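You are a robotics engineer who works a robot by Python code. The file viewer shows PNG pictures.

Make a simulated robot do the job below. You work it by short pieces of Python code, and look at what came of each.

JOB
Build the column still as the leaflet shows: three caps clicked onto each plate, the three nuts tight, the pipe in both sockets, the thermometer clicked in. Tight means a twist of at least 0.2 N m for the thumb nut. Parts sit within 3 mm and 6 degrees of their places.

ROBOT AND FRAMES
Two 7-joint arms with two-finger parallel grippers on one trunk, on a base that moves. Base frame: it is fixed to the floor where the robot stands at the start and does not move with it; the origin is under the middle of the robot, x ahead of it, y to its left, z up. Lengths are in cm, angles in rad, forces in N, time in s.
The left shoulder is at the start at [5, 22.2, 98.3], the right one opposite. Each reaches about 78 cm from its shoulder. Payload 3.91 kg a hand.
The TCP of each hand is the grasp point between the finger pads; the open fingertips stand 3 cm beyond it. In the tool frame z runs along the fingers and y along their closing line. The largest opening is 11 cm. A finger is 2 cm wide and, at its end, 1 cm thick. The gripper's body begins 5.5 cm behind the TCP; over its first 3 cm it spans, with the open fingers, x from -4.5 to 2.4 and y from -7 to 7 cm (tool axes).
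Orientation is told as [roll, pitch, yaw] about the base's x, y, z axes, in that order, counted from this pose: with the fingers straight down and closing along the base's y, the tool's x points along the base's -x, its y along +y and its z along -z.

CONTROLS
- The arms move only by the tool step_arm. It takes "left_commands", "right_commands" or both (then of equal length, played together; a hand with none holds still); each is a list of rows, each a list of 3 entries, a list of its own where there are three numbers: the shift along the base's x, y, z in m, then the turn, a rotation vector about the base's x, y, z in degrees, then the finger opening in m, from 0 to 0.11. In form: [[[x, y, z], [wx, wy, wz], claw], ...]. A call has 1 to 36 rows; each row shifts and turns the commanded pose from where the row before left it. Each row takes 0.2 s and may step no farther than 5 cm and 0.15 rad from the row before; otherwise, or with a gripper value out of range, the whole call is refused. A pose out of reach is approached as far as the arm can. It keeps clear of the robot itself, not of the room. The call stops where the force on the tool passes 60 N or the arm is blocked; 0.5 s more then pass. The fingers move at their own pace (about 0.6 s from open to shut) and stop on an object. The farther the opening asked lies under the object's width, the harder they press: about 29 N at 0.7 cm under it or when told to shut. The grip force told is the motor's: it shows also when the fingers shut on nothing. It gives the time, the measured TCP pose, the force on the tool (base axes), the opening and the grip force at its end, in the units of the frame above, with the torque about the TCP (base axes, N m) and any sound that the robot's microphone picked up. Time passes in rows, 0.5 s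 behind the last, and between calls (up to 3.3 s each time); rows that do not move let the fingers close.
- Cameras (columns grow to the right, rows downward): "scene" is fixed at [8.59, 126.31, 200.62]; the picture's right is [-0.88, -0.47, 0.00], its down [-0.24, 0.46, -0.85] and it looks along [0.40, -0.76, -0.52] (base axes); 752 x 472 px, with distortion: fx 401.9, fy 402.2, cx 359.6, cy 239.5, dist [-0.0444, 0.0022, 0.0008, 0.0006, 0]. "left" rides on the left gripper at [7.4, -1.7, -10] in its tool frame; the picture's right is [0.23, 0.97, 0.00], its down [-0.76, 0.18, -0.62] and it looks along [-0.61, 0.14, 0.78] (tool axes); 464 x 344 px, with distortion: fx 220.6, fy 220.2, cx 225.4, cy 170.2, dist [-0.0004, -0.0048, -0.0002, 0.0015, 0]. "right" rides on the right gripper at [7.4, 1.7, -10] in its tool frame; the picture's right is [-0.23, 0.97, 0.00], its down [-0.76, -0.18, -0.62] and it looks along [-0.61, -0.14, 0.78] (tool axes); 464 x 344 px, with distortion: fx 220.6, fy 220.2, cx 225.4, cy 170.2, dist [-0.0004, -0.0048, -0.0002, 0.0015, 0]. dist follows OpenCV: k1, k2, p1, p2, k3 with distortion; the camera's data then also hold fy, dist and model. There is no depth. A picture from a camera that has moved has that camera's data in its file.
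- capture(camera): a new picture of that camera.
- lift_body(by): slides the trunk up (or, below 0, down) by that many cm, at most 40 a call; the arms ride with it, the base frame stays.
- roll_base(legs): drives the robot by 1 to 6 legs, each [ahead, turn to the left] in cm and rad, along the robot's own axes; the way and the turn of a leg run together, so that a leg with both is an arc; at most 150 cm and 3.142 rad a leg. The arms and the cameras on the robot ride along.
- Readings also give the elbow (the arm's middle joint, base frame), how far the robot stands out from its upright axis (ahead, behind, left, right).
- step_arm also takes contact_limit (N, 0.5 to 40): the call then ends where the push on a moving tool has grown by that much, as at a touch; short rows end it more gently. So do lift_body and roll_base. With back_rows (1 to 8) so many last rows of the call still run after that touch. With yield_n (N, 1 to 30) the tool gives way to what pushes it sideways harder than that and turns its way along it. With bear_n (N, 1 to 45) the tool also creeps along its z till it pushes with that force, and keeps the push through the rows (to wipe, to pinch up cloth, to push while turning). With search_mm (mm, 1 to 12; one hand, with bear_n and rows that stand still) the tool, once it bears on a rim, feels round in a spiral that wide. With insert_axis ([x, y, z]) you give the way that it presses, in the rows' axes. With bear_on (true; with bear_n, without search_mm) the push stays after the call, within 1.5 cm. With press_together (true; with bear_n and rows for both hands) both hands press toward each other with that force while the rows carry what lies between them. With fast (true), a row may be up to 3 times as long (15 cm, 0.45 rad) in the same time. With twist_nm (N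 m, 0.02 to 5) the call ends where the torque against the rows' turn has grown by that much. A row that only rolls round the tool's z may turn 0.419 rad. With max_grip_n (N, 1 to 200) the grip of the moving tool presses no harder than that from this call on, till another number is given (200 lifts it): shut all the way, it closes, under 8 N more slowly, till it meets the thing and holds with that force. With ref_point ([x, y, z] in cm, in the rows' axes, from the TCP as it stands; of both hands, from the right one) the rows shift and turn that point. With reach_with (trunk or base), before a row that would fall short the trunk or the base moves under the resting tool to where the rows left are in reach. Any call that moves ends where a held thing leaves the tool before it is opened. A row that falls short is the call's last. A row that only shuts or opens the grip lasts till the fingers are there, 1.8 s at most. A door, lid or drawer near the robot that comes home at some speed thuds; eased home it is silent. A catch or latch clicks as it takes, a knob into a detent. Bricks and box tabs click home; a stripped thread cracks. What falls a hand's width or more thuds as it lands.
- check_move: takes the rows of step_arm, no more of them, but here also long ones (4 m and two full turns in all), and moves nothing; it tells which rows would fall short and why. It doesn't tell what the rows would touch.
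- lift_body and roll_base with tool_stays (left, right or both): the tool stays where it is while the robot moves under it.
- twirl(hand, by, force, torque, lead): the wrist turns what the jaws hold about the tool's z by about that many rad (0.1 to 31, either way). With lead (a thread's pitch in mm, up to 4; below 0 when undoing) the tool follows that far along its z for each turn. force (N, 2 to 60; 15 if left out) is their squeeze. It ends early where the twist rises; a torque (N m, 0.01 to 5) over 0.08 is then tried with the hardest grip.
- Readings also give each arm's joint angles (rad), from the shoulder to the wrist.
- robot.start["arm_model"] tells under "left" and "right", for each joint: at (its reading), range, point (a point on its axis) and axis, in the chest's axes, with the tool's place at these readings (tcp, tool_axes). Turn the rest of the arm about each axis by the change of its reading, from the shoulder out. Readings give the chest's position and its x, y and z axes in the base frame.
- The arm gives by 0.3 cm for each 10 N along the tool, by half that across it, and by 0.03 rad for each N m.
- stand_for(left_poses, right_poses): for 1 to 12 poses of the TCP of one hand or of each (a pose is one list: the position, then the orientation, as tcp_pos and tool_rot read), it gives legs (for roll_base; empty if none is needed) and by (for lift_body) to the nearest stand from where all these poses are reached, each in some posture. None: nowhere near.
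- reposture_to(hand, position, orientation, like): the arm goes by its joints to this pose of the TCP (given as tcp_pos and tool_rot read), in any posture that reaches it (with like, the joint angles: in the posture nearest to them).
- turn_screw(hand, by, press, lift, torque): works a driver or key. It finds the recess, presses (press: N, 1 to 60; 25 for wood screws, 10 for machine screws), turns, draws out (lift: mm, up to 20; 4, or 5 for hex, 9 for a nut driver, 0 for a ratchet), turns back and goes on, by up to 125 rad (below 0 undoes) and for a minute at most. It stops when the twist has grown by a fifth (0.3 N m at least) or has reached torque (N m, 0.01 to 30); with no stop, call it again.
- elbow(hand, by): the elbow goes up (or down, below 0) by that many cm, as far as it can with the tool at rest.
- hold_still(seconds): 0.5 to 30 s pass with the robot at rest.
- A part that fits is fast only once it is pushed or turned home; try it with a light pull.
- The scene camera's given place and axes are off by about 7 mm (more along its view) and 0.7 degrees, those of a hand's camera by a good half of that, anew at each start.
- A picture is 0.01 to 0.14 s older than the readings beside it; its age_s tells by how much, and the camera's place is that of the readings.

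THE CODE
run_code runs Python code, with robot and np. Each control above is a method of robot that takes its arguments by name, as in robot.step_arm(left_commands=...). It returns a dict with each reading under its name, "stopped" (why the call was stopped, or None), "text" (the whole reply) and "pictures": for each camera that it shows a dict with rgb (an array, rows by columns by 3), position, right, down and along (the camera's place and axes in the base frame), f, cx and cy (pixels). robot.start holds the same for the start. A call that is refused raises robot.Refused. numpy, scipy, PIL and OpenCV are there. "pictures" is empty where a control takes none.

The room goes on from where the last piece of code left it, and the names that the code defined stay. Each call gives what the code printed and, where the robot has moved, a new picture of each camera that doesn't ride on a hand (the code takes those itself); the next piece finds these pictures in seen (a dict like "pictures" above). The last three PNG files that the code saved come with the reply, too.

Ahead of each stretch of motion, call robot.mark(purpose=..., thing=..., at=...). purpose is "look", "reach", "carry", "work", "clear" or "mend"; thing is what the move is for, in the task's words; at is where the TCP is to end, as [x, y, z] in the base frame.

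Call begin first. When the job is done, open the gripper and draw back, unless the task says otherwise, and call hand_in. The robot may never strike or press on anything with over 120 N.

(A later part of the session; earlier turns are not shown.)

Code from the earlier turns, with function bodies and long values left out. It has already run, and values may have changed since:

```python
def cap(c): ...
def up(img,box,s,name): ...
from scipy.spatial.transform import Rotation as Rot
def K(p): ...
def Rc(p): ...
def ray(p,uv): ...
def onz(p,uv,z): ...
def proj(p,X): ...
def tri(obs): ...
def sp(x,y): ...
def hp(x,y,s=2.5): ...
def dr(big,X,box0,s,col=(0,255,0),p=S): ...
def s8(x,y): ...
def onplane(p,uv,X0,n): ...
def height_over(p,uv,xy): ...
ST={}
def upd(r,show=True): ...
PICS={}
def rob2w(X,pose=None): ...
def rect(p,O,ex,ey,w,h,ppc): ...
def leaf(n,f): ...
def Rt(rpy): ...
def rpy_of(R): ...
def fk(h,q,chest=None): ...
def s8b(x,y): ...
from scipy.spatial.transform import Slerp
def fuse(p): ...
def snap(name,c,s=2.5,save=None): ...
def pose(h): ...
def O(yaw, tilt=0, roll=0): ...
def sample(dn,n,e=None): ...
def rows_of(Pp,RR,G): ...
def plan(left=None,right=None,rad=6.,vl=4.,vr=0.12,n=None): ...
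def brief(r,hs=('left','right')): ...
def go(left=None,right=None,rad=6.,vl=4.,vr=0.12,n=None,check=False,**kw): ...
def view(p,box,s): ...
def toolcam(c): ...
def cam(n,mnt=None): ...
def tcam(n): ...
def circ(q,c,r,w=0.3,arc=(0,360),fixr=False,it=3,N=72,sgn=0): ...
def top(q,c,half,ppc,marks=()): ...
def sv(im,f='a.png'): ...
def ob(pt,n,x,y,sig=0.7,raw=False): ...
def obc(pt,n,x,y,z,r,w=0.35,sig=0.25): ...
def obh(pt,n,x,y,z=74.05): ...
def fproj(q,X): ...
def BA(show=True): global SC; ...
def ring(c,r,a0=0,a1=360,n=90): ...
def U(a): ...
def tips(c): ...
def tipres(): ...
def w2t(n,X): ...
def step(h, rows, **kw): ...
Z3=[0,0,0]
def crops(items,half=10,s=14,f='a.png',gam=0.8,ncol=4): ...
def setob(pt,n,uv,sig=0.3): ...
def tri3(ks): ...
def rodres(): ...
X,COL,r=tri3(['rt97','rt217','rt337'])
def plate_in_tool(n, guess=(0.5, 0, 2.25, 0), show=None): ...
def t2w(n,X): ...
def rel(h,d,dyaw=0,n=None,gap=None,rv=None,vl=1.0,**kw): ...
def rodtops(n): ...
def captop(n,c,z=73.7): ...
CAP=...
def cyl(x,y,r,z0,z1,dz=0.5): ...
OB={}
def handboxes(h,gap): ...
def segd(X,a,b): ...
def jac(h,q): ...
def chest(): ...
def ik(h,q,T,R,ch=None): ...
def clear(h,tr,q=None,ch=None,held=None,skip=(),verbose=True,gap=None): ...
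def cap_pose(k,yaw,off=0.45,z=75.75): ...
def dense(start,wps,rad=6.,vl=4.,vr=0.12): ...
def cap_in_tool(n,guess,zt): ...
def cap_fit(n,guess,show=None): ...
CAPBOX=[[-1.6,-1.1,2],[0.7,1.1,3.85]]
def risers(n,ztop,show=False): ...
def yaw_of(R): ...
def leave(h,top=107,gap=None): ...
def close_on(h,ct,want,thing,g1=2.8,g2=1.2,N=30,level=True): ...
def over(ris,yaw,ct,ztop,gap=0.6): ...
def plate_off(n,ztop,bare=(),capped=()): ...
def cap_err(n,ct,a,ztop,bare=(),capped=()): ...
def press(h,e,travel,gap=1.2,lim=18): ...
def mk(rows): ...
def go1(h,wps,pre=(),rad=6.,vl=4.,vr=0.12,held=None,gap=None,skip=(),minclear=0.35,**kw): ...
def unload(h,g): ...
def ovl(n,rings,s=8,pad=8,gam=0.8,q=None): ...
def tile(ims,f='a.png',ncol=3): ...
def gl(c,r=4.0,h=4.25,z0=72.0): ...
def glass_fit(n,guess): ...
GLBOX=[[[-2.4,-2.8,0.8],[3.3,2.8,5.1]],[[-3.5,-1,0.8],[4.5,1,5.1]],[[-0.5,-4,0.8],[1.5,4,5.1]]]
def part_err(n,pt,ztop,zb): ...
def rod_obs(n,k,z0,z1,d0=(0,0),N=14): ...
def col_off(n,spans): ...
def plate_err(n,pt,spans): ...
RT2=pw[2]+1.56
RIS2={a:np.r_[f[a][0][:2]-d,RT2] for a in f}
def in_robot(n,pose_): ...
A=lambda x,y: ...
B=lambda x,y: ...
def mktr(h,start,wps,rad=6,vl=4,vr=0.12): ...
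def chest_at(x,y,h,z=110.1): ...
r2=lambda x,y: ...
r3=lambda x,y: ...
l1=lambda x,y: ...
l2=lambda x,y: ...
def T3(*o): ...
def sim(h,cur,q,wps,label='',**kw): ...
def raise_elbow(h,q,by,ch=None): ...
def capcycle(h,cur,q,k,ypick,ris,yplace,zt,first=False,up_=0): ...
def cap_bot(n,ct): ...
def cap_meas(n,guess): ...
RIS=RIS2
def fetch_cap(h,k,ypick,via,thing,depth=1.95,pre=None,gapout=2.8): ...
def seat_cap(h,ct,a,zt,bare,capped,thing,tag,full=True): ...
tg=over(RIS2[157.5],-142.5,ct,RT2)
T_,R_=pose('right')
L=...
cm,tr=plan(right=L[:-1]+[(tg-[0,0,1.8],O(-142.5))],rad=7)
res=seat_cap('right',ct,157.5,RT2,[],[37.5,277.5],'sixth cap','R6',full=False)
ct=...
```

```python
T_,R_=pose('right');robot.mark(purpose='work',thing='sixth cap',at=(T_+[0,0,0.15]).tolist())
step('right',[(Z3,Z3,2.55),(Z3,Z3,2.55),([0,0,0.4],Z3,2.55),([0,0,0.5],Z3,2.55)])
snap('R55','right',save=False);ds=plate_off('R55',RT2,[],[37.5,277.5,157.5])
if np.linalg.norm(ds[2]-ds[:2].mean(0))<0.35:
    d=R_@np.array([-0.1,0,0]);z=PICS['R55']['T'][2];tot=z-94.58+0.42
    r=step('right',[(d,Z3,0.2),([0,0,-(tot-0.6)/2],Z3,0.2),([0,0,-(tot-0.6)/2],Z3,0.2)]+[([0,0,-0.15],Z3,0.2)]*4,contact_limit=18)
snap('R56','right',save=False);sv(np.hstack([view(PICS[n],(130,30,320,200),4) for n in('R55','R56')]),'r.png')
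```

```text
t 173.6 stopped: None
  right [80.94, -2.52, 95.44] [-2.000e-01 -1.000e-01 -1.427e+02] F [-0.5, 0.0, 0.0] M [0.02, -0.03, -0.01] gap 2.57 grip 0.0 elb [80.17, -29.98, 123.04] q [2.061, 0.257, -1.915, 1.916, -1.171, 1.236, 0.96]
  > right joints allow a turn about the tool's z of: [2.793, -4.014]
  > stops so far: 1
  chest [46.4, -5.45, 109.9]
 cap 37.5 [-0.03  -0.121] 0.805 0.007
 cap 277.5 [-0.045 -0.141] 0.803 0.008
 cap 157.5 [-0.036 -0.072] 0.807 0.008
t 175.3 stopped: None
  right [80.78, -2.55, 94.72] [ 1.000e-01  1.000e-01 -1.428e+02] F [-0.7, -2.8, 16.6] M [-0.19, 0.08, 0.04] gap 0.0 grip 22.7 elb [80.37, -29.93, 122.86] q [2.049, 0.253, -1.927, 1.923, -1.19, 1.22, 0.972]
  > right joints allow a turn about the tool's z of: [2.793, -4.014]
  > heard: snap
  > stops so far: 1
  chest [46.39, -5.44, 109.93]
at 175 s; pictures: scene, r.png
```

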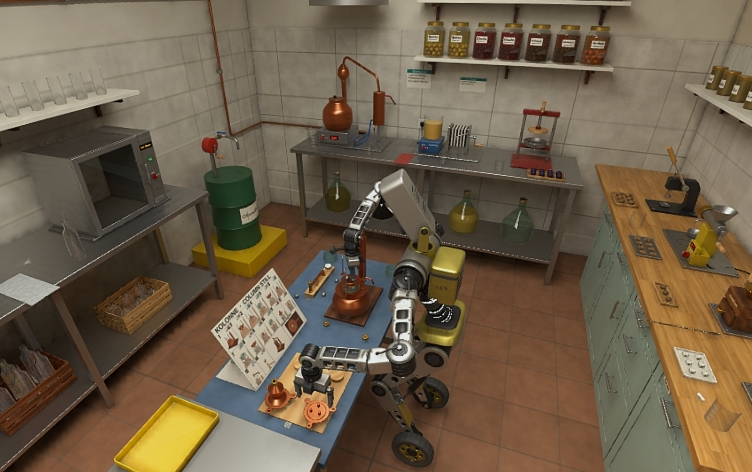

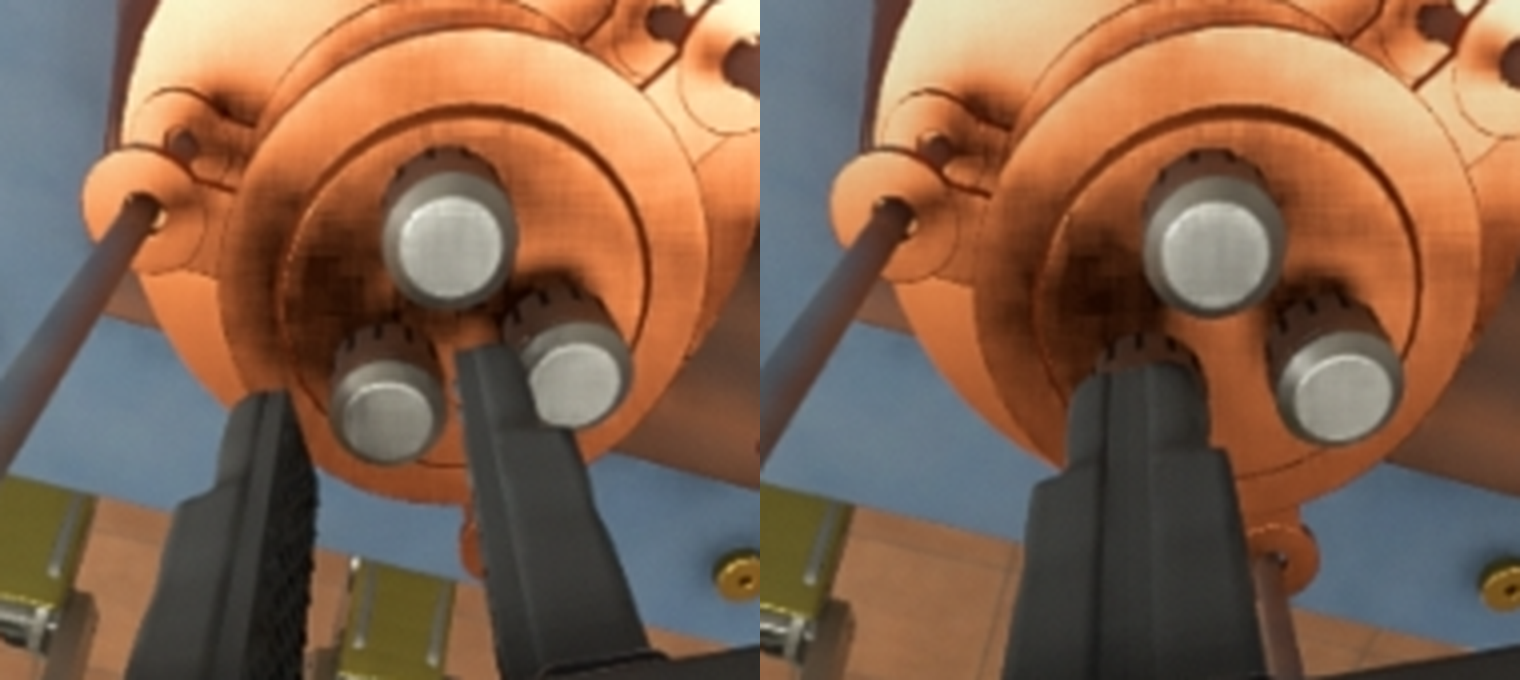

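```python
for n in('R1','R2','L1'): print(n,circ(cam(n),[76,-38.8,76.2],4.0,0.5,sgn=-1)[:3])
GB=np.array([76.0,-38.7])
tile([ovl(n,gl(GB),500) for n in('R1','R2','L1')])
T_,R_=pose('right');tg=np.r_[GB+0.45*U(-142.5)[:2],77.1]
L=[(T_+[0,0,3],O(-142.5),0.2),(np.r_[T_[:2],108],O(-142.5),2),([73.5,-16,108],O(-142.5),6),([74,-33,100],O(-142.5),10.5),(tg+[0,0,8],O(-142.5),10.5),(tg,O(-142.5),10.5)]
tr=go(right=L,check=True);q=clear('right',tr['right'],skip=('stack','glassB'))
t2=np.r_[COL[:2]+0.47*U(-142.5)[:2],94.4]
cur,q=sim('right',(tg,O(-142.5),8),q,[(tg+[0,0,9],O(-142.5)),([73,-30,104],O(-142.5)),([73,-14,110],O(-142.5)),(np.r_[t2[:2],110],O(-142.5)),(t2,O(-142.5))],held=GLBOX,skip=('stack','glassB'))
```

```text
R1 (array([ 76.14071257, -38.54620894,  76.2       ]), np.float64(3.8962394838014296), 0.022877610844269217)
R2 (array([ 76.30823299, -38.57050108,  76.2       ]), np.float64(3.9868957567779892), 0.011240354204304828)
L1 (array([ 76.35059442, -38.98793372,  76.2       ]), np.float64(4.522579087111665), 0.07537517222653653)
21 rows: every row is in reach
right clear {'rt217': (0.6, 0), 'rt97': (0.9, 0), 'rt337': (1.0, 0), 'cond': (3.9, 12)} ikerr 0.0002 q [ 1.86  1.64 -2.42  2.26 -1.97  1.16  0.16] elbow [ 56.3 -56.7 108.2]
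 22 right clear {'rt217': (0.7, 21), 'rt97': (0.8, 21), 'rt337': (0.8, 21), 'cond': (4.0, 13), 'cond/arm': (5.3, 21)} ikerr 0.0002 q [ 2.05  0.29 -1.95  1.93 -1.19  1.22  0.93] elbow [ 80.3 -31.1 122.7]
at 175 s; pictures: scene, a.png
```

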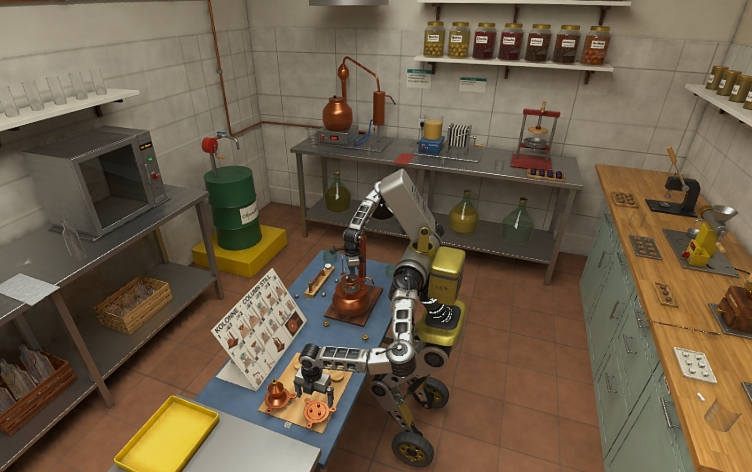

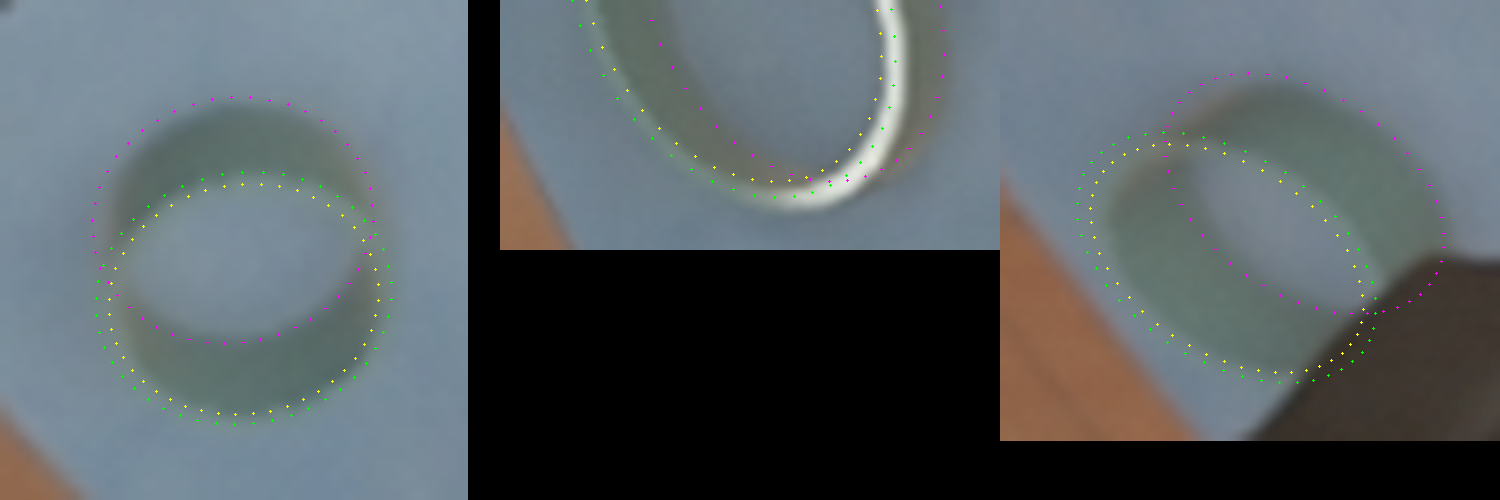

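```python
GB=np.array([76.27,-38.53]);tg=np.r_[GB+0.45*U(-142.5)[:2],77.15]
L=[(T_+[0,0,3],O(-142.5),0.2),(np.r_[T_[:2],108],O(-142.5),2),([73.5,-16,108],O(-142.5),6),([74,-33,100],O(-142.5),10.5),(tg+[0,0,8],O(-142.5),10.5),(tg,O(-142.5),10.5)]
robot.mark(purpose='reach',thing='second glass ring',at=tg.tolist())
r=go1('right',L,[([0,0,0.5],Z3,0.2)],skip=('stack','glassB'))
def glass_fit(n,guess):
    q=tcam(n);arc=(-55,40) if PICS[n]['cam']=='left' else (-40,55)
    o=circ(q,guess,3.97,0.3);i=circ(q,o[0],3.57,0.15);b=circ(q,o[0]+[0,0,4.2],3.97,0.25,arc=arc,fixr=True)
    print('outer',o[0].round(3),round(o[1],3),round(o[2],3),'inner',i[0].round(3),round(i[1],3),round(i[2],3),'bottom',b[0].round(3),round(b[2],3));return o,i,b
p=snap('R57','right');o,i,b=glass_fit('R57',w2t('R57',np.r_[GB,76.2]))
if not r['stopped'] and o[2]<0.03 and abs(o[1]-3.99)<0.08:
    close_on('right',(o[0]+i[0])/2,[0.45,0,0.85],'second glass ring',g1=9,g2=7,N=15,level=False)
    p=snap('R58','right');o,i,b=glass_fit('R58',np.array([0.45,0,p['T'][2]-76.2]))
```

```text
right clear {'rt217': (0.6, 0), 'rt97': (0.9, 0), 'rt337': (1.0, 0), 'cond': (3.9, 12)} ikerr 0.0002 q [ 1.86  1.63 -2.42  2.26 -1.96  1.16  0.17] elbow [ 56.8 -56.7 108.4]
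t 180.1 stopped: None
  right [75.9, -38.92, 76.89] [-1.000e-01 -2.000e-01 -1.425e+02] F [-0.5, 0.3, 1.2] M [0.0, 0.0, -0.01] gap 10.47 grip 0.1 elb [57.08, -56.81, 108.26] q [1.752, 1.618, -2.327, 2.251, -1.962, 1.145, 0.173]
  > right joints allow a turn about the tool's z of: [2.793, -3.142]
  > stops so far: 1
  chest [46.49, -5.56, 109.93]
outer [ 0.538 -0.012  0.7  ] 3.983 0.008 inner [ 0.538 -0.016  0.7  ] 3.563 0.011 bottom [ 0.562 -0.019  4.9  ] 0.013
t 181.8 stopped: None
  right [75.86, -38.72, 77.12] [-1.000e-01 -2.000e-01 -1.426e+02] F [0.1, -0.7, 0.6] M [-0.04, -0.01, -0.02] gap 7.93 grip 12.8 elb [56.94, -56.88, 108.79] q [1.754, 1.616, -2.32, 2.253, -1.957, 1.15, 0.173]
  > left_mean force: [-0.34, -0.13, 0.12]
  > right_mean force: [-0.11, -0.08, 0.1]
  > right joints allow a turn about the tool's z of: [2.793, -3.142]
  > stops so far: 1
  chest [46.48, -5.56, 109.93]
outer [ 0.31  -0.018  1.047] 4.037 0.008 inner [ 0.31  -0.026  1.047] 3.611 0.01 bottom [ 0.396 -0.009  5.247] 0.016
at 182 s; pictures: scene, r.png
```

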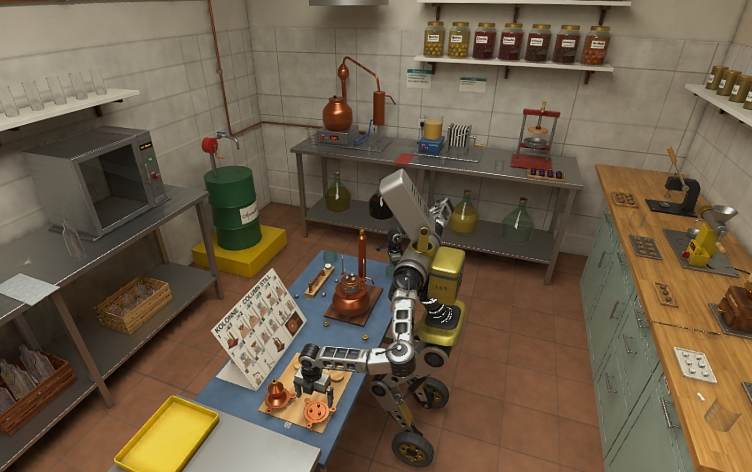

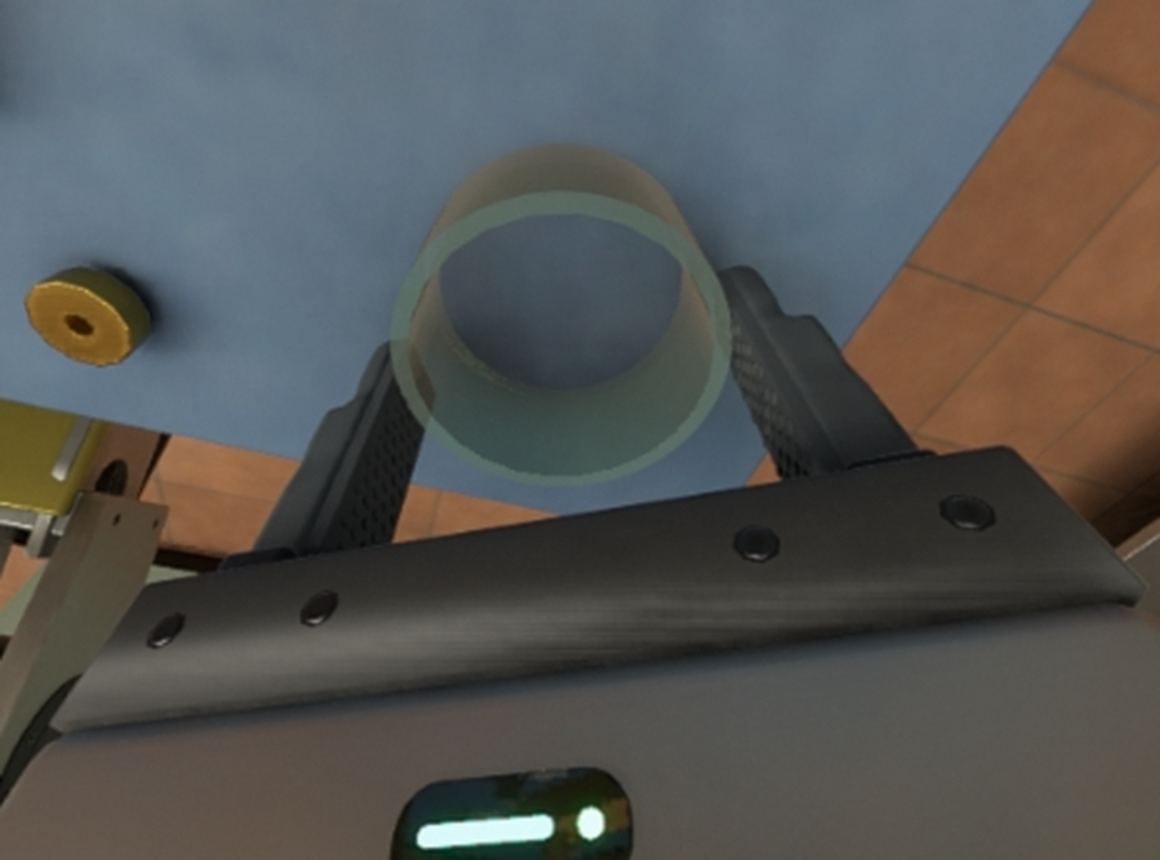

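```python
def glass_pose(n,guess):
    o,i,b=glass_fit(n,np.array(guess));t=tcam(n)['position'];k=(3.985/o[1]+3.562/i[1])/2
    return t+((o[0]+i[0])/2-t)*k
gt=glass_pose('R58',[0.4,0,0.9]);print(gt);PC=np.mean(list(RIS.values()),0)[:2];del OB['glassB']
tg=np.r_[PC,0]-O(-142.5)@np.r_[gt[:2],0];tg[2]=97.2;T_,R_=pose('right')
L=[(T_+[0,0,9],O(-142.5)),([73,-30,104],O(-142.5)),([73,-14,110],O(-142.5)),(np.r_[tg[:2],110],O(-142.5)),(tg,O(-142.5))]
robot.mark(purpose='carry',thing='second glass ring',at=[tg[0],tg[1],94.45])
r=go1('right',L,rad=7,held=GLBOX,gap=8,skip=('stack',))
def seat_glass(h,gt,zt,zseat,tag,g=7):
    snap(tag+'a',h,save=False);g2=glass_pose(tag+'a',gt)
    if np.linalg.norm(g2-gt)>0.15: print('glass moved',g2);return
    e,hh=part_err(tag+'a',gt+[0,0,4.2],zt,zseat)
    if np.linalg.norm(e)>0.6: return
    rel(h,[e[0],e[1],-(hh-0.7)],vl=0.6)
    snap(tag+'b',h,save=False);e,hh=part_err(tag+'b',gt+[0,0,4.2],zt,zseat)
    if np.linalg.norm(e)<0.2:
        step(h,[([e[0]*0.8,e[1]*0.8,-0.1],Z3,g)]+[([0,0,-0.15],Z3,g)]*int(np.ceil((hh+0.25)/0.15)),contact_limit=5)
        snap(tag+'c',h);g2=glass_pose(tag+'c',gt);print(g2);e,hh=part_err(tag+'c',gt+[0,0,4.2],zt,zseat)
if not r['stopped']: seat_glass('right',gt,RT2,89.36,'RG2')
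```

```text
outer [0.401 0.002 0.9  ] 3.984 0.008 inner [ 0.401 -0.005  0.9  ] 3.564 0.01 bottom [ 4.23e-01 -2.00e-03  5.10e+00] 0.014
[ 0.40250979 -0.00115732  0.89765396]
right clear {'rt217': (1.4, 16), 'rt337': (1.9, 17), 'rt97': (2.0, 19), 'cond': (3.9, 13)} ikerr 0.0002 q [ 2.04  0.32 -1.85  1.91 -1.18  1.32  0.92] elbow [ 80.4 -31.9 122.5]
t 186.1 stopped: None
  right [81.99, -3.8, 96.86] [-1.000e-01 -2.000e-01 -1.426e+02] F [1.1, 0.6, -0.7] M [-0.01, -0.01, -0.05] gap 7.93 grip 13.2 elb [80.81, -31.86, 120.23] q [1.97, 0.337, -1.785, 1.904, -1.23, 1.384, 0.944]
  > right joints allow a turn about the tool's z of: [2.793, -4.014]
  > stops so far: 1
  chest [46.38, -5.45, 109.93]
outer [ 0.407 -0.002  0.898] 3.989 0.008 inner [0.416 0.    0.898] 3.569 0.011 bottom [ 0.426 -0.006  5.098] 0.008
 cap 277.5 [-0.074 -0.019] 0.812 0.005
 cap 37.5 [-0.06  -0.031] 0.807 0.005
 cap 157.5 [-0.074 -0.015] 0.819 0.008
 err [-0.087 -0.007] z 91.85
t 187.3 stopped: None
  right [81.92, -3.76, 95.22] [-1.000e-01 -2.000e-01 -1.426e+02] F [-0.8, 0.3, -1.5] M [0.0, -0.02, -0.01] gap 7.93 grip 12.8 elb [81.35, -31.97, 119.74] q [1.941, 0.332, -1.81, 1.916, -1.269, 1.353, 0.96]
  > right joints allow a turn about the tool's z of: [2.793, -4.014]
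  > stops so far: 1
  chest [46.38, -5.45, 109.93]
 cap 277.5 [-0.179 -0.048] 0.815 0.005
 cap 37.5 [-0.161 -0.04 ] 0.814 0.005
 cap 157.5 [-0.197 -0.034] 0.819 0.007
 err [-0.02  -0.069] z 90.13
t 189.2 stopped: stopped in row 7 (right hand): the force on the tool changed by as much as was asked; the commanded pose now lies on the row's line, as far along as the tool got
  right [81.97, -3.55, 94.66] [-1.000e-01 -2.000e-01 -1.425e+02] F [0.6, -0.9, -0.3] M [-0.03, 0.0, 0.03] gap 7.93 grip 13.3 elb [81.36, -32.13, 119.69] q [1.932, 0.328, -1.819, 1.918, -1.283, 1.344, 0.963]
  > right joints allow a turn about the tool's z of: [2.793, -4.014]
  > stops so far: 1
  > stopped in row 7 (right hand): the force on the tool changed by as much as was asked; the commanded pose now lies on the row's line, as far along as the tool got
  chest [46.37, -5.45, 109.92]
outer [ 0.407 -0.004  0.898] 3.992 0.008 inner [ 0.409 -0.001  0.898] 3.566 0.011 bottom [4.300e-01 2.000e-03 5.098e+00] 0.007
[ 4.17172030e-01 -5.46945765e-04  8.82334257e-01]
 cap 277.5 [-0.105  0.12 ] 0.814 0.006
 cap 37.5 [-0.092  0.122] 0.81 0.005
 cap 157.5 [-0.116  0.13 ] 0.816 0.008
 err [-0.039 -0.071] z 89.56
at 189 s; pictures: scene, r.png
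```

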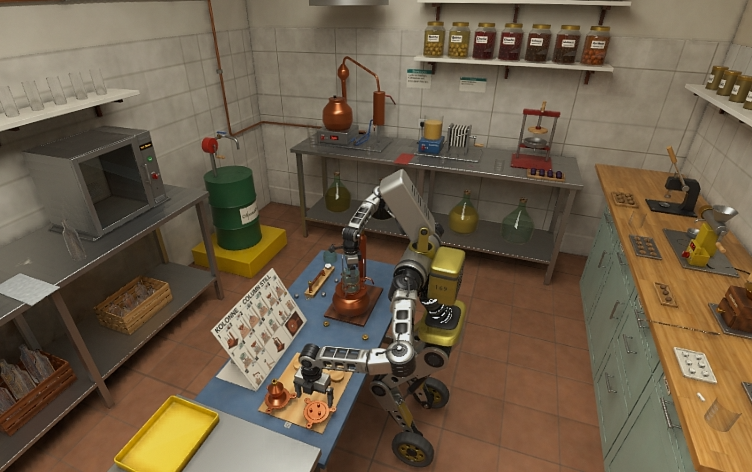

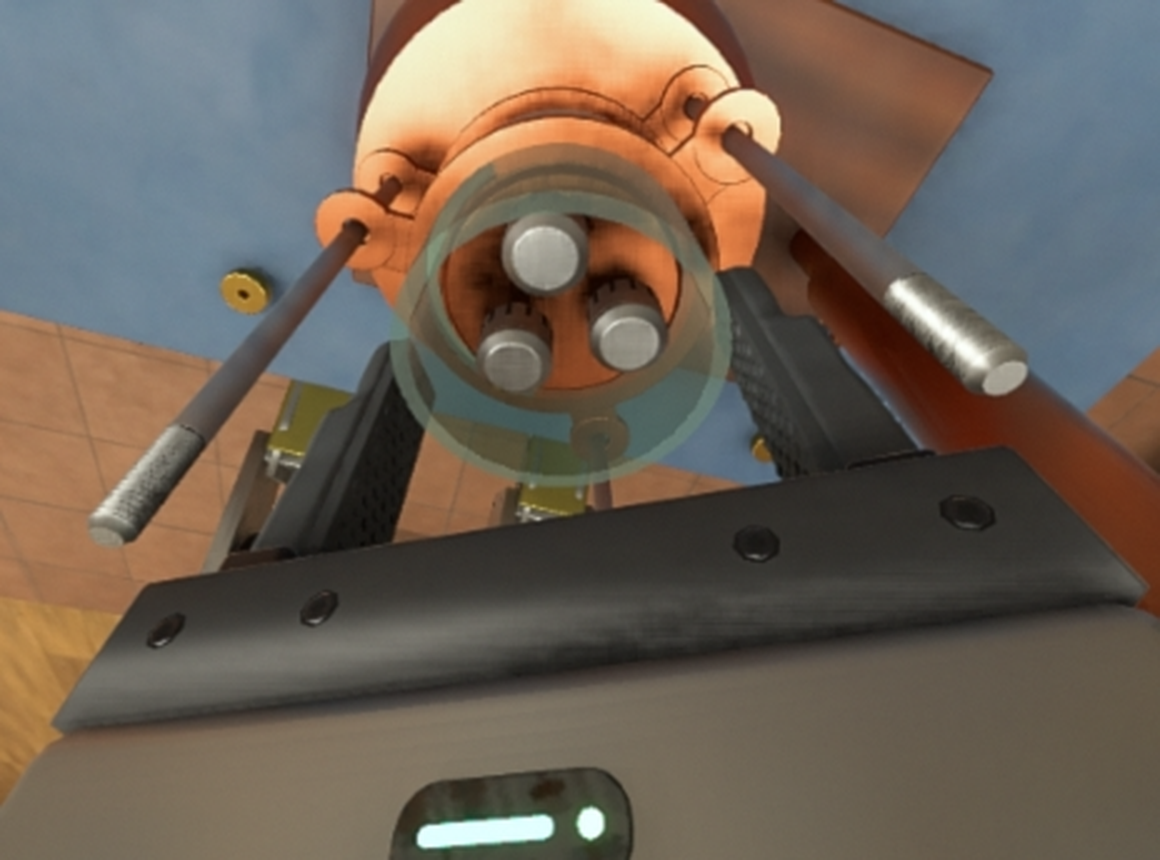

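```python
T_,R_=pose('right');robot.mark(purpose='clear',thing='second glass ring',at=T_.tolist())
step('right',[(Z3,Z3,9.3),(Z3,Z3,9.3)])
snap('R59','right',save=False);g2=glass_pose('R59',gt);print(g2,t2w('R59',g2))
sv(view(PICS['R59'],(145,40,305,205),7),'a.png')
OB['stack']=cyl(*COL[:2],4.6,84.8,93.7,1)
for n in('R2',): print(n,circ(cam(n),[113.6,-35.8,76.2],4.0,0.6,sgn=-1)[:3])
GC=np.array([113.6,-35.6]);tile([ovl(n,gl(GC),500) for n in('R2','S0')]+[ovl('L2',[(np.r_[GC,72],4)],500)],'b.png')
```

```text
t 190.0 stopped: None
  right [81.97, -3.55, 94.65] [ 1.000e-01 -2.000e-01 -1.425e+02] F [1.1, -0.4, 0.4] M [-0.01, 0.0, 0.0] gap 9.35 grip 0.1 elb [81.36, -32.13, 119.69] q [1.932, 0.328, -1.819, 1.918, -1.283, 1.344, 0.963]
  > left_mean force: [0.23, -0.18, -0.16]
  > right_mean force: [-0.11, 0.02, -0.04]
  > right joints allow a turn about the tool's z of: [2.793, -4.014]
  > stops so far: 1
  chest [46.37, -5.45, 109.93]
outer [ 0.406 -0.003  0.898] 3.994 0.008 inner [ 0.408 -0.     0.898] 3.567 0.01 bottom [4.290e-01 1.000e-03 5.098e+00] 0.007
[0.41972764 0.00124449 0.87656226] [82.27628677 -3.3479935  93.77216712]
R2 (array([113.73978794, -35.44194327,  76.2       ]), np.float64(4.012467319216455), 0.027207632831981094)
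at 190 s; pictures: scene, a.png, b.png
```

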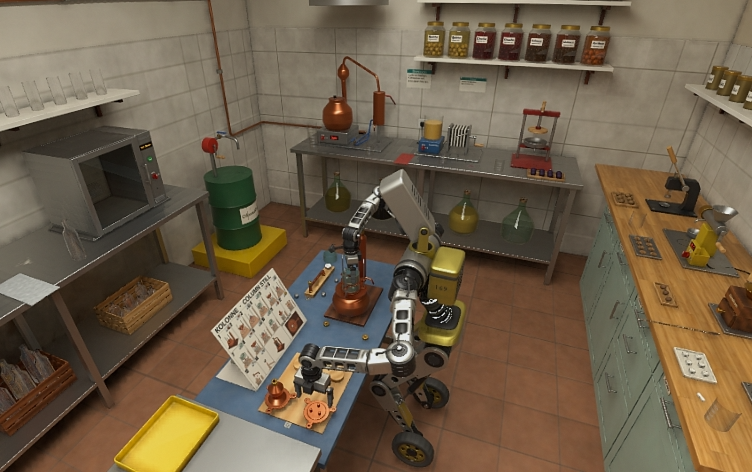

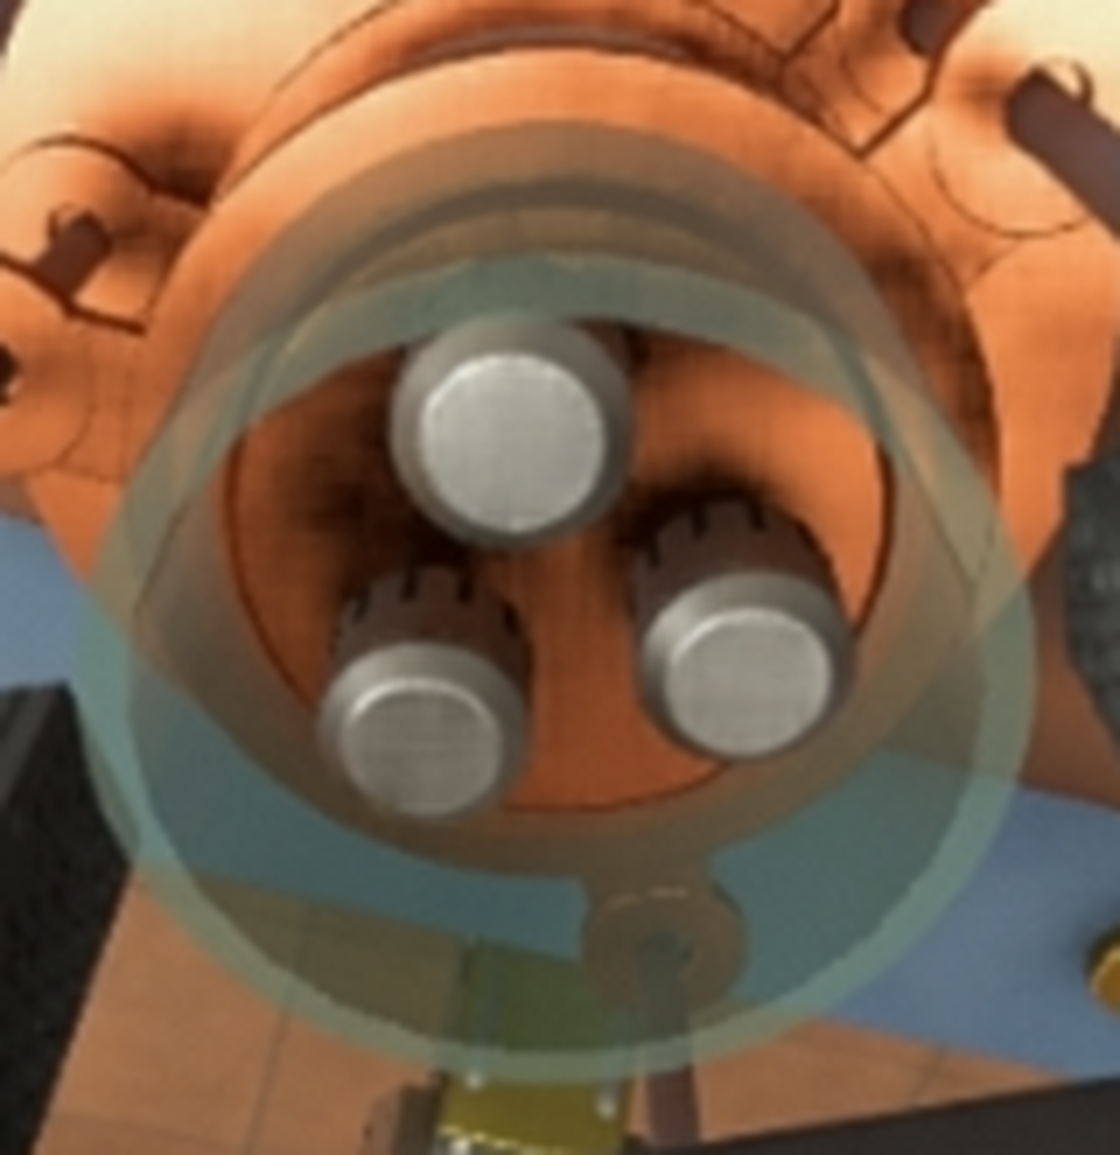

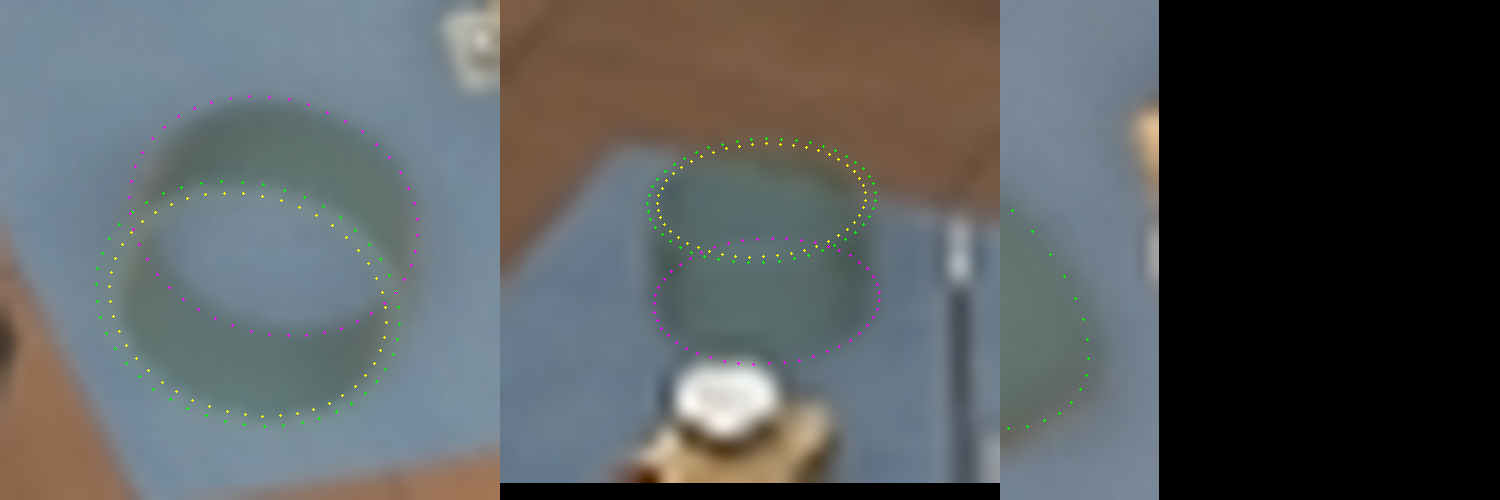

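```python
GC=np.array([113.75,-35.45]);OB['glassC']=cyl(*GC,4.0,72,76.2)
for k in(4,5,6): OB[f'cap{k}']=cyl(*CAP[k],1.1,72,73.75)
OB['table']=(np.array([[x,y,71.95] for x in np.arange(88,122,1.5) for y in np.arange(-44,14,1.5)]),0)
def ikpath(h,q,cur,T,R,n=10):
    sl=Slerp([0,1],Rot.from_matrix([cur[1],R]))
    for f in np.linspace(0,1,n)[1:]: q,e=ik(h,q,cur[0]*(1-f)+T*f,sl(f).as_matrix())
    return q,e
def clear1(h,q,T,R,gap,skip=()):
    pts=fk(h,q)[2];B=handboxes(h,gap);out={}
    for k,(X,r) in OB.items():
        if k in skip: continue
        Xt=(X-T)@R;BB=B[4:] if k=='table' else B
        d=np.linalg.norm(np.maximum(0,np.maximum(BB[:,None,0]-Xt[None],Xt[None]-BB[:,None,1])),axis=2).min()
        out[k]=round(float(min(d,segd(Xt,np.array([0,0,-12.]),np.array([0,0,-17.])).min()-3.5)-r),1)
        out[k+'/arm']=round(float(min(segd(X,pts[5],pts[3]).min()-4.5,segd(X,pts[3],pts[1]).min()-5.5)-r),1)
    return sorted(out.items(),key=lambda kv:kv[1])
def tilt_pose(xy,ztip,R,off=0): return np.r_[xy,ztip]-R@np.array([off,0,3.])
qL0=np.array([1.99,0.2,-1.57,1.6,-1.15,1.64,-0.28]);curL=(np.array([84.4,-2.5,106.3]),O(90))
for k in(4,5):
    res=[]
    for lean in range(90,230,15):      # azimuth from the cap toward the wrist
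        for t in(15,22,28,34,40):
            for sg in(1,-1):
                R=O(lean-180,t) if sg>0 else O(lean,-t);T=tilt_pose(CAP[k],72.8,R)
                q,e=ikpath('left',qL0,curL,T+[-6,2,26],R,6);q,e=ikpath('left',q,(T+[-6,2,26],R),T,R,6)
                if e>1e-3 or q[3]<0.45: continue
                c=clear1('left',q,T,R,4,skip=(f'cap{k}',));res.append((t,-c[0][1],lean,sg,q.round(2),c[:3]))
    print('cap',k)
    for t in(15,22,28,34,40):
        for r_ in sorted([r for r in res if r[0]==t],key=lambda r:r[1])[:3]: print('  ',r_[0],r_[2:])
```

```text
cap 4
   22 (165, 1, array([ 1.29, -0.12, -1.72,  0.45, -1.7 ,  0.9 , -2.86]), [('pipe', 0.2), ('rack', 1.0), ('boiler', 4.7)])
   28 (135, -1, array([ 1.27, -0.02, -1.66,  0.47, -1.4 ,  0.82, -0.5 ]), [('rack', 0.8), ('pipe', 2.0), ('leaflet/arm', 2.7)])
   28 (150, -1, array([ 1.31,  0.03, -1.8 ,  0.66, -1.57,  0.74,  0.04]), [('rack', 0.5), ('pipe', 1.0), ('leaflet', 4.7)])
   28 (165, 1, array([ 1.31,  0.01, -1.79,  0.71, -1.83,  0.79, -2.64]), [('pipe', 0.1), ('rack', 0.8), ('boiler', 3.3)])
   34 (135, -1, array([ 1.25,  0.09, -1.64,  0.65, -1.43,  0.7 , -0.46]), [('rack', 0.8), ('leaflet/arm', 1.9), ('pipe', 2.4)])
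   34 (150, 1, array([ 1.27,  0.12, -1.73,  0.82, -1.76,  0.64, -2.97]), [('rack', 0.5), ('pipe', 1.2), ('leaflet', 4.4)])
   34 (150, -1, array([ 1.31,  0.12, -1.82,  0.82, -1.68,  0.6 ,  0.18]), [('rack', 0.5), ('pipe', 1.2), ('leaflet', 4.2)])
   40 (135, -1, array([ 1.21,  0.17, -1.61,  0.76, -1.44,  0.58, -0.47]), [('rack', 0.8), ('leaflet/arm', 1.3), ('leaflet', 1.6)])
   40 (150, 1, array([ 1.28,  0.18, -1.8 ,  0.92, -1.86,  0.49, -2.82]), [('rack', 0.5), ('pipe', 1.4), ('table', 3.0)])
   40 (150, -1, array([ 1.3 ,  0.18, -1.84,  0.92, -1.83,  0.47,  0.33]), [('rack', 0.5), ('pipe', 1.4), ('leaflet', 3.7)])
cap 5
   15 (165, -1, array([ 1.49, -0.07, -2.06,  1.06, -1.62,  0.93,  0.87]), [('rt337/arm', 1.0), ('boiler', 1.0), ('stack/arm', 1.0)])
   15 (90, -1, array([ 1.32, -0.05, -1.75,  0.77, -1.41,  1.11, -0.91]), [('pipe', 0.7), ('rack', 0.7), ('boiler', 1.7)])
   15 (105, -1, array([ 1.35, -0.  , -1.8 ,  0.89, -1.46,  1.03, -0.55]), [('boiler', 0.7), ('rack', 0.7), ('pipe', 1.2)])
   22 (90, -1, array([ 1.29,  0.03, -1.68,  0.82, -1.37,  1.06, -0.98]), [('rack', 0.6), ('pipe', 0.7), ('boiler', 1.7)])
   22 (105, -1, array([ 1.32,  0.09, -1.75,  0.99, -1.46,  0.93, -0.57]), [('boiler', 0.5), ('rack', 0.7), ('pipe', 1.3)])
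   22 (120, -1, array([ 1.36,  0.11, -1.84,  1.11, -1.58,  0.84, -0.15]), [('boiler', 0.0), ('rack', 0.8), ('pipe', 1.9)])
   28 (90, -1, array([ 1.25,  0.08, -1.63,  0.84, -1.33,  1.02, -1.06]), [('rack', 0.6), ('pipe', 0.8), ('boiler', 1.7)])
   28 (105, -1, array([ 1.28,  0.16, -1.71,  1.05, -1.45,  0.85, -0.63]), [('boiler', 0.5), ('rack', 0.7), ('pipe', 1.5)])
   28 (120, -1, array([ 1.33,  0.18, -1.82,  1.19, -1.62,  0.73, -0.14]), [('boiler', 0.0), ('rack', 0.8), ('pipe', 2.0)])
   34 (90, -1, array([ 1.2 ,  0.12, -1.56,  0.84, -1.27,  0.99, -1.15]), [('rack', 0.6), ('pipe', 0.9), ('boiler', 1.8)])
   34 (105, -1, array([ 1.23,  0.22, -1.66,  1.08, -1.42,  0.78, -0.7 ]), [('boiler', 0.5), ('rack', 0.8), ('pipe', 1.7)])
   34 (120, -1, array([ 1.29,  0.25, -1.8 ,  1.25, -1.66,  0.62, -0.14]), [('boiler', 0.0), ('rack', 0.8), ('pipe', 2.1)])
   40 (105, -1, array([ 1.17,  0.26, -1.59,  1.1 , -1.36,  0.72, -0.81]), [('boiler', 0.5), ('rack', 0.6), ('pipe', 1.7)])
   40 (90, -1, array([ 1.15,  0.15, -1.5 ,  0.83, -1.2 ,  0.98, -1.26]), [('rack', 0.4), ('pipe', 1.1), ('boiler', 1.8)])
   40 (120, -1, array([ 1.25,  0.3 , -1.78,  1.29, -1.68,  0.51, -0.17]), [('boiler', 0.0), ('rack', 0.9), ('pipe', 2.3)])
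at 190 s; pictures: none, as the robot has not moved
```

```python
qR=np.array(ST['right_joint angles']);curR=pose('right')
for yaw in(-180,-160,-142.5,-110,-82):
    R=O(yaw);T=cap_pose(6,yaw,0)
    q,e=ikpath('right',qR,curR,np.array([95,-10,108.]),O(-142.5),6);q,e=ikpath('right',q,(np.array([95,-10,108.]),O(-142.5)),T,R,10)
    print(yaw,q.round(2),fk('right',q)[2][3].round(1),clear1('right',q,T,R,4,skip=('cap6',))[:4])
for lean in(150,172,195):
    for t in(18,24,30):
        R=O(lean-360,-t);T=tilt_pose(GC,74.0,R)
        q,e=ikpath('right',qR,curR,np.array([100,-25,106.]),R,6);q,e=ikpath('right',q,(np.array([100,-25,106.]),R),T,R,10)
        print(lean,t,round(e,4),q.round(2),fk('right',q)[2][3].round(1),clear1('right',q,T,R,10.5,skip=('glassC',))[:3])
```

```text
-180 [ 1.53  0.51 -2.04  1.29 -1.47  1.09  0.86] [ 81.6 -37.2 107.8] [('rack', 4.1), ('cond/arm', 4.7), ('pipe', 5.3), ('thermo', 5.8)]
-160 [ 1.51  0.52 -2.01  1.29 -1.48  1.11  0.52] [ 81.5 -37.4 107.5] [('rack', 3.9), ('cond/arm', 4.7), ('thermo', 4.7), ('pipe', 5.5)]
-142.5 [ 1.5   0.52 -1.99  1.29 -1.5   1.12  0.21] [ 81.4 -37.5 107.2] [('rack', 3.1), ('thermo', 4.2), ('pipe', 4.5), ('cond/arm', 4.7)]
-110 [ 1.48  0.53 -1.96  1.29 -1.52  1.14 -0.36] [ 81.3 -37.7 106.8] [('rack', 2.2), ('pipe', 2.9), ('thermo', 4.2), ('cond/arm', 4.7)]
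-82 [ 1.47  0.53 -1.93  1.29 -1.54  1.15 -0.84] [ 81.2 -37.8 106.5] [('rack', 2.2), ('pipe', 2.9), ('cond/arm', 4.7), ('thermo', 4.9)]
150 18 0.0 [ 1.45  0.49 -2.04  0.69 -1.48  0.95  0.9 ] [ 81.5 -36.8 105.8] [('thermo', 5.0), ('rack', 5.4), ('table', 8.7)]
150 24 0.0001 [ 1.49  0.55 -2.11  0.87 -1.65  0.86  1.12] [ 81.1 -38.2 106.8] [('thermo', 4.1), ('rack', 5.1), ('table', 8.0)]
150 30 0.0 [ 1.52  0.57 -2.18  0.99 -1.84  0.81  1.35] [ 80.9 -39.  107.4] [('thermo', 3.3), ('rack', 4.8), ('table', 7.2)]
172 18 0.0 [ 1.44  0.58 -1.97  0.75 -1.44  0.88  0.46] [ 80.6 -39.  105.7] [('rack', 3.1), ('thermo', 3.9), ('table', 8.7)]
172 24 0.0001 [ 1.47  0.65 -2.03  0.93 -1.59  0.75  0.65] [ 79.7 -41.1 106.5] [('rack', 3.0), ('thermo', 3.5), ('table', 8.0)]
172 30 0.0 [ 1.49  0.7  -2.09  1.06 -1.78  0.64  0.87] [ 79.1 -42.3 107.1] [('rack', 2.7), ('thermo', 3.1), ('table', 7.2)]
195 18 0.0 [ 1.39  0.6  -1.86  0.68 -1.32  0.9  -0.12] [ 80.1 -39.7 104.7] [('rack', 2.3), ('thermo', 3.0), ('table', 8.7)]
195 24 0.0 [ 1.4   0.7  -1.88  0.86 -1.38  0.74 -0.02] [ 78.8 -42.3 105.2] [('rack', 2.3), ('thermo', 3.0), ('table', 8.0)]
195 30 0.0001 [ 1.4   0.77 -1.92  0.99 -1.44  0.59  0.06] [ 77.7 -44.1 105.4] [('rack', 2.3), ('thermo', 3.0), ('table', 7.2)]
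at 190 s; pictures: none, as the robot has not moved
```

```python
import inspect
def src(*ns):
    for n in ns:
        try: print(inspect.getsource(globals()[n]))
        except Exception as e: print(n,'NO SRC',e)
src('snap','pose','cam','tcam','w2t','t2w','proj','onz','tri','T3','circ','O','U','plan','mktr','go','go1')
```

```text
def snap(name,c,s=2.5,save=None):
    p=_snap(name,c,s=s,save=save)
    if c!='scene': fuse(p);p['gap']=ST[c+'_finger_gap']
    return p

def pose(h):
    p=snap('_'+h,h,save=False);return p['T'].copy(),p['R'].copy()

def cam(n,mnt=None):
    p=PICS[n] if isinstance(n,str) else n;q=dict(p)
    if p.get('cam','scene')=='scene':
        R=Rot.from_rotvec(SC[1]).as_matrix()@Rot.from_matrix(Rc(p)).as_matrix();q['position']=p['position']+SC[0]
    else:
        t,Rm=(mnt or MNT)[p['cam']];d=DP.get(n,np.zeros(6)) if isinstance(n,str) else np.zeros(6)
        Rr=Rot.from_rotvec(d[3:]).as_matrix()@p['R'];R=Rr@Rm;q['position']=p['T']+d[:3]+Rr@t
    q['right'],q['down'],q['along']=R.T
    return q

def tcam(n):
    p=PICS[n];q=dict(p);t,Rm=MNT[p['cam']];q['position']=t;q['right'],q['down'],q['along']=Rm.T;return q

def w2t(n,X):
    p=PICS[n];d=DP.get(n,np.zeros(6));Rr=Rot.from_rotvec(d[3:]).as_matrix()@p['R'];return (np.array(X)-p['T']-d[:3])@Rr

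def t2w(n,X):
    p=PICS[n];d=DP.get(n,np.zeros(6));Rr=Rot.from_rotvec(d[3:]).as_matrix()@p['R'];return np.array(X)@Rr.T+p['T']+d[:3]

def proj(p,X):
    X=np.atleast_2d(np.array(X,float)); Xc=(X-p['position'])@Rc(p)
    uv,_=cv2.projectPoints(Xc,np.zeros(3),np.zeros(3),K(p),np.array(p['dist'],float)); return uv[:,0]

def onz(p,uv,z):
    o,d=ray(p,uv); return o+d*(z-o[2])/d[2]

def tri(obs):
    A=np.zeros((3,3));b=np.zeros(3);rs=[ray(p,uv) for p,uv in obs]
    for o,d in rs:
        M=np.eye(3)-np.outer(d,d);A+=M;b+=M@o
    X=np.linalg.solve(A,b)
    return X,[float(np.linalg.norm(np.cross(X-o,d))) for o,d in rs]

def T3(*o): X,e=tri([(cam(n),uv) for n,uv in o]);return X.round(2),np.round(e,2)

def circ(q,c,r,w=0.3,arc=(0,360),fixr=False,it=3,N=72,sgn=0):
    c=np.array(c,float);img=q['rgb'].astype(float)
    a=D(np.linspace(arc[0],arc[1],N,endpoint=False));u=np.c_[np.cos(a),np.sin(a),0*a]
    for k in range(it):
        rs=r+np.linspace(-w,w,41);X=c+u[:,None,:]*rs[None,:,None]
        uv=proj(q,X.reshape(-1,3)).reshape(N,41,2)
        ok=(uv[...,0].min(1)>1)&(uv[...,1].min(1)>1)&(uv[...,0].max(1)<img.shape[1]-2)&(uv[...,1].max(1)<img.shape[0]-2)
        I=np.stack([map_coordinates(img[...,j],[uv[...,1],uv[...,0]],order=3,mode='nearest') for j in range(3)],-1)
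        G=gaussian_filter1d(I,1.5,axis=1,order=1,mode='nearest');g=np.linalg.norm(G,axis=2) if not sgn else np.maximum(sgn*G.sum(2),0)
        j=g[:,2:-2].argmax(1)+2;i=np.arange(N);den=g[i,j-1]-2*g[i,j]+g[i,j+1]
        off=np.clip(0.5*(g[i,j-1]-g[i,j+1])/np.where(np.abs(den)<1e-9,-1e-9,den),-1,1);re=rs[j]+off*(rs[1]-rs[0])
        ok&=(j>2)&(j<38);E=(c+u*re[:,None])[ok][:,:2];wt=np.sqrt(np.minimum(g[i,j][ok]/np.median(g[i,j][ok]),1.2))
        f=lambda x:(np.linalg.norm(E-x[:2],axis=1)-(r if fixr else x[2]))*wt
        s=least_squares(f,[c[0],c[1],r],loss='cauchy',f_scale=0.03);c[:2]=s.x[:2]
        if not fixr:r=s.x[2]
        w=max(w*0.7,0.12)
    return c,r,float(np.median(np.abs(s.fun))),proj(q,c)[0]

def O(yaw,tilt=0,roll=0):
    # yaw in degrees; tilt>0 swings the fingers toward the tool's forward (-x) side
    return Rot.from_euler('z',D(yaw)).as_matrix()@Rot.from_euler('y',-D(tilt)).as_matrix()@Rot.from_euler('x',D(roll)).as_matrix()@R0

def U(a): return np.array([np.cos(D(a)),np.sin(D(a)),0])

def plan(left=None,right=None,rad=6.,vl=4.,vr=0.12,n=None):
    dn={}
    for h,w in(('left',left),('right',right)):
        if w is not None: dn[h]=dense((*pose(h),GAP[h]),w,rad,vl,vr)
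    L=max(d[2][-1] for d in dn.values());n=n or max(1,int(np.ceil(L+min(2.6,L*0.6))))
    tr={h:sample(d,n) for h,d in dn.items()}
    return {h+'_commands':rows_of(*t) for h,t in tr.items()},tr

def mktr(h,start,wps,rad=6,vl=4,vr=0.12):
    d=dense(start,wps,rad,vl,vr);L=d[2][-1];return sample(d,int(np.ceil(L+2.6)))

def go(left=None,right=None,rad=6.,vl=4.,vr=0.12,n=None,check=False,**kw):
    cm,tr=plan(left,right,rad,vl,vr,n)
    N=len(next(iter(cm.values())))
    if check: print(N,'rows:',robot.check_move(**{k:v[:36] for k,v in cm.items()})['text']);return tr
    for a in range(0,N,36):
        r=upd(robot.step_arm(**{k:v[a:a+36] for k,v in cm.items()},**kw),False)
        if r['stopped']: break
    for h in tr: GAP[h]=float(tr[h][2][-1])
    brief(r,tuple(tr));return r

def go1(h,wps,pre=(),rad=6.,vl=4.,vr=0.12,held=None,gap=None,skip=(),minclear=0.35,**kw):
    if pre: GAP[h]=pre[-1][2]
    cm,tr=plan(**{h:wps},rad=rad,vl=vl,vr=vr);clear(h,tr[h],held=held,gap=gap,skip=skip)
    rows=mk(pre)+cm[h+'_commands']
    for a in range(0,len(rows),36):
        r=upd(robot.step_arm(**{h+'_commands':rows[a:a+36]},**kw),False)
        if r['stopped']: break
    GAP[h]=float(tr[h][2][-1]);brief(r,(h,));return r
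at 190 s; pictures: none, as the robot has not moved
```

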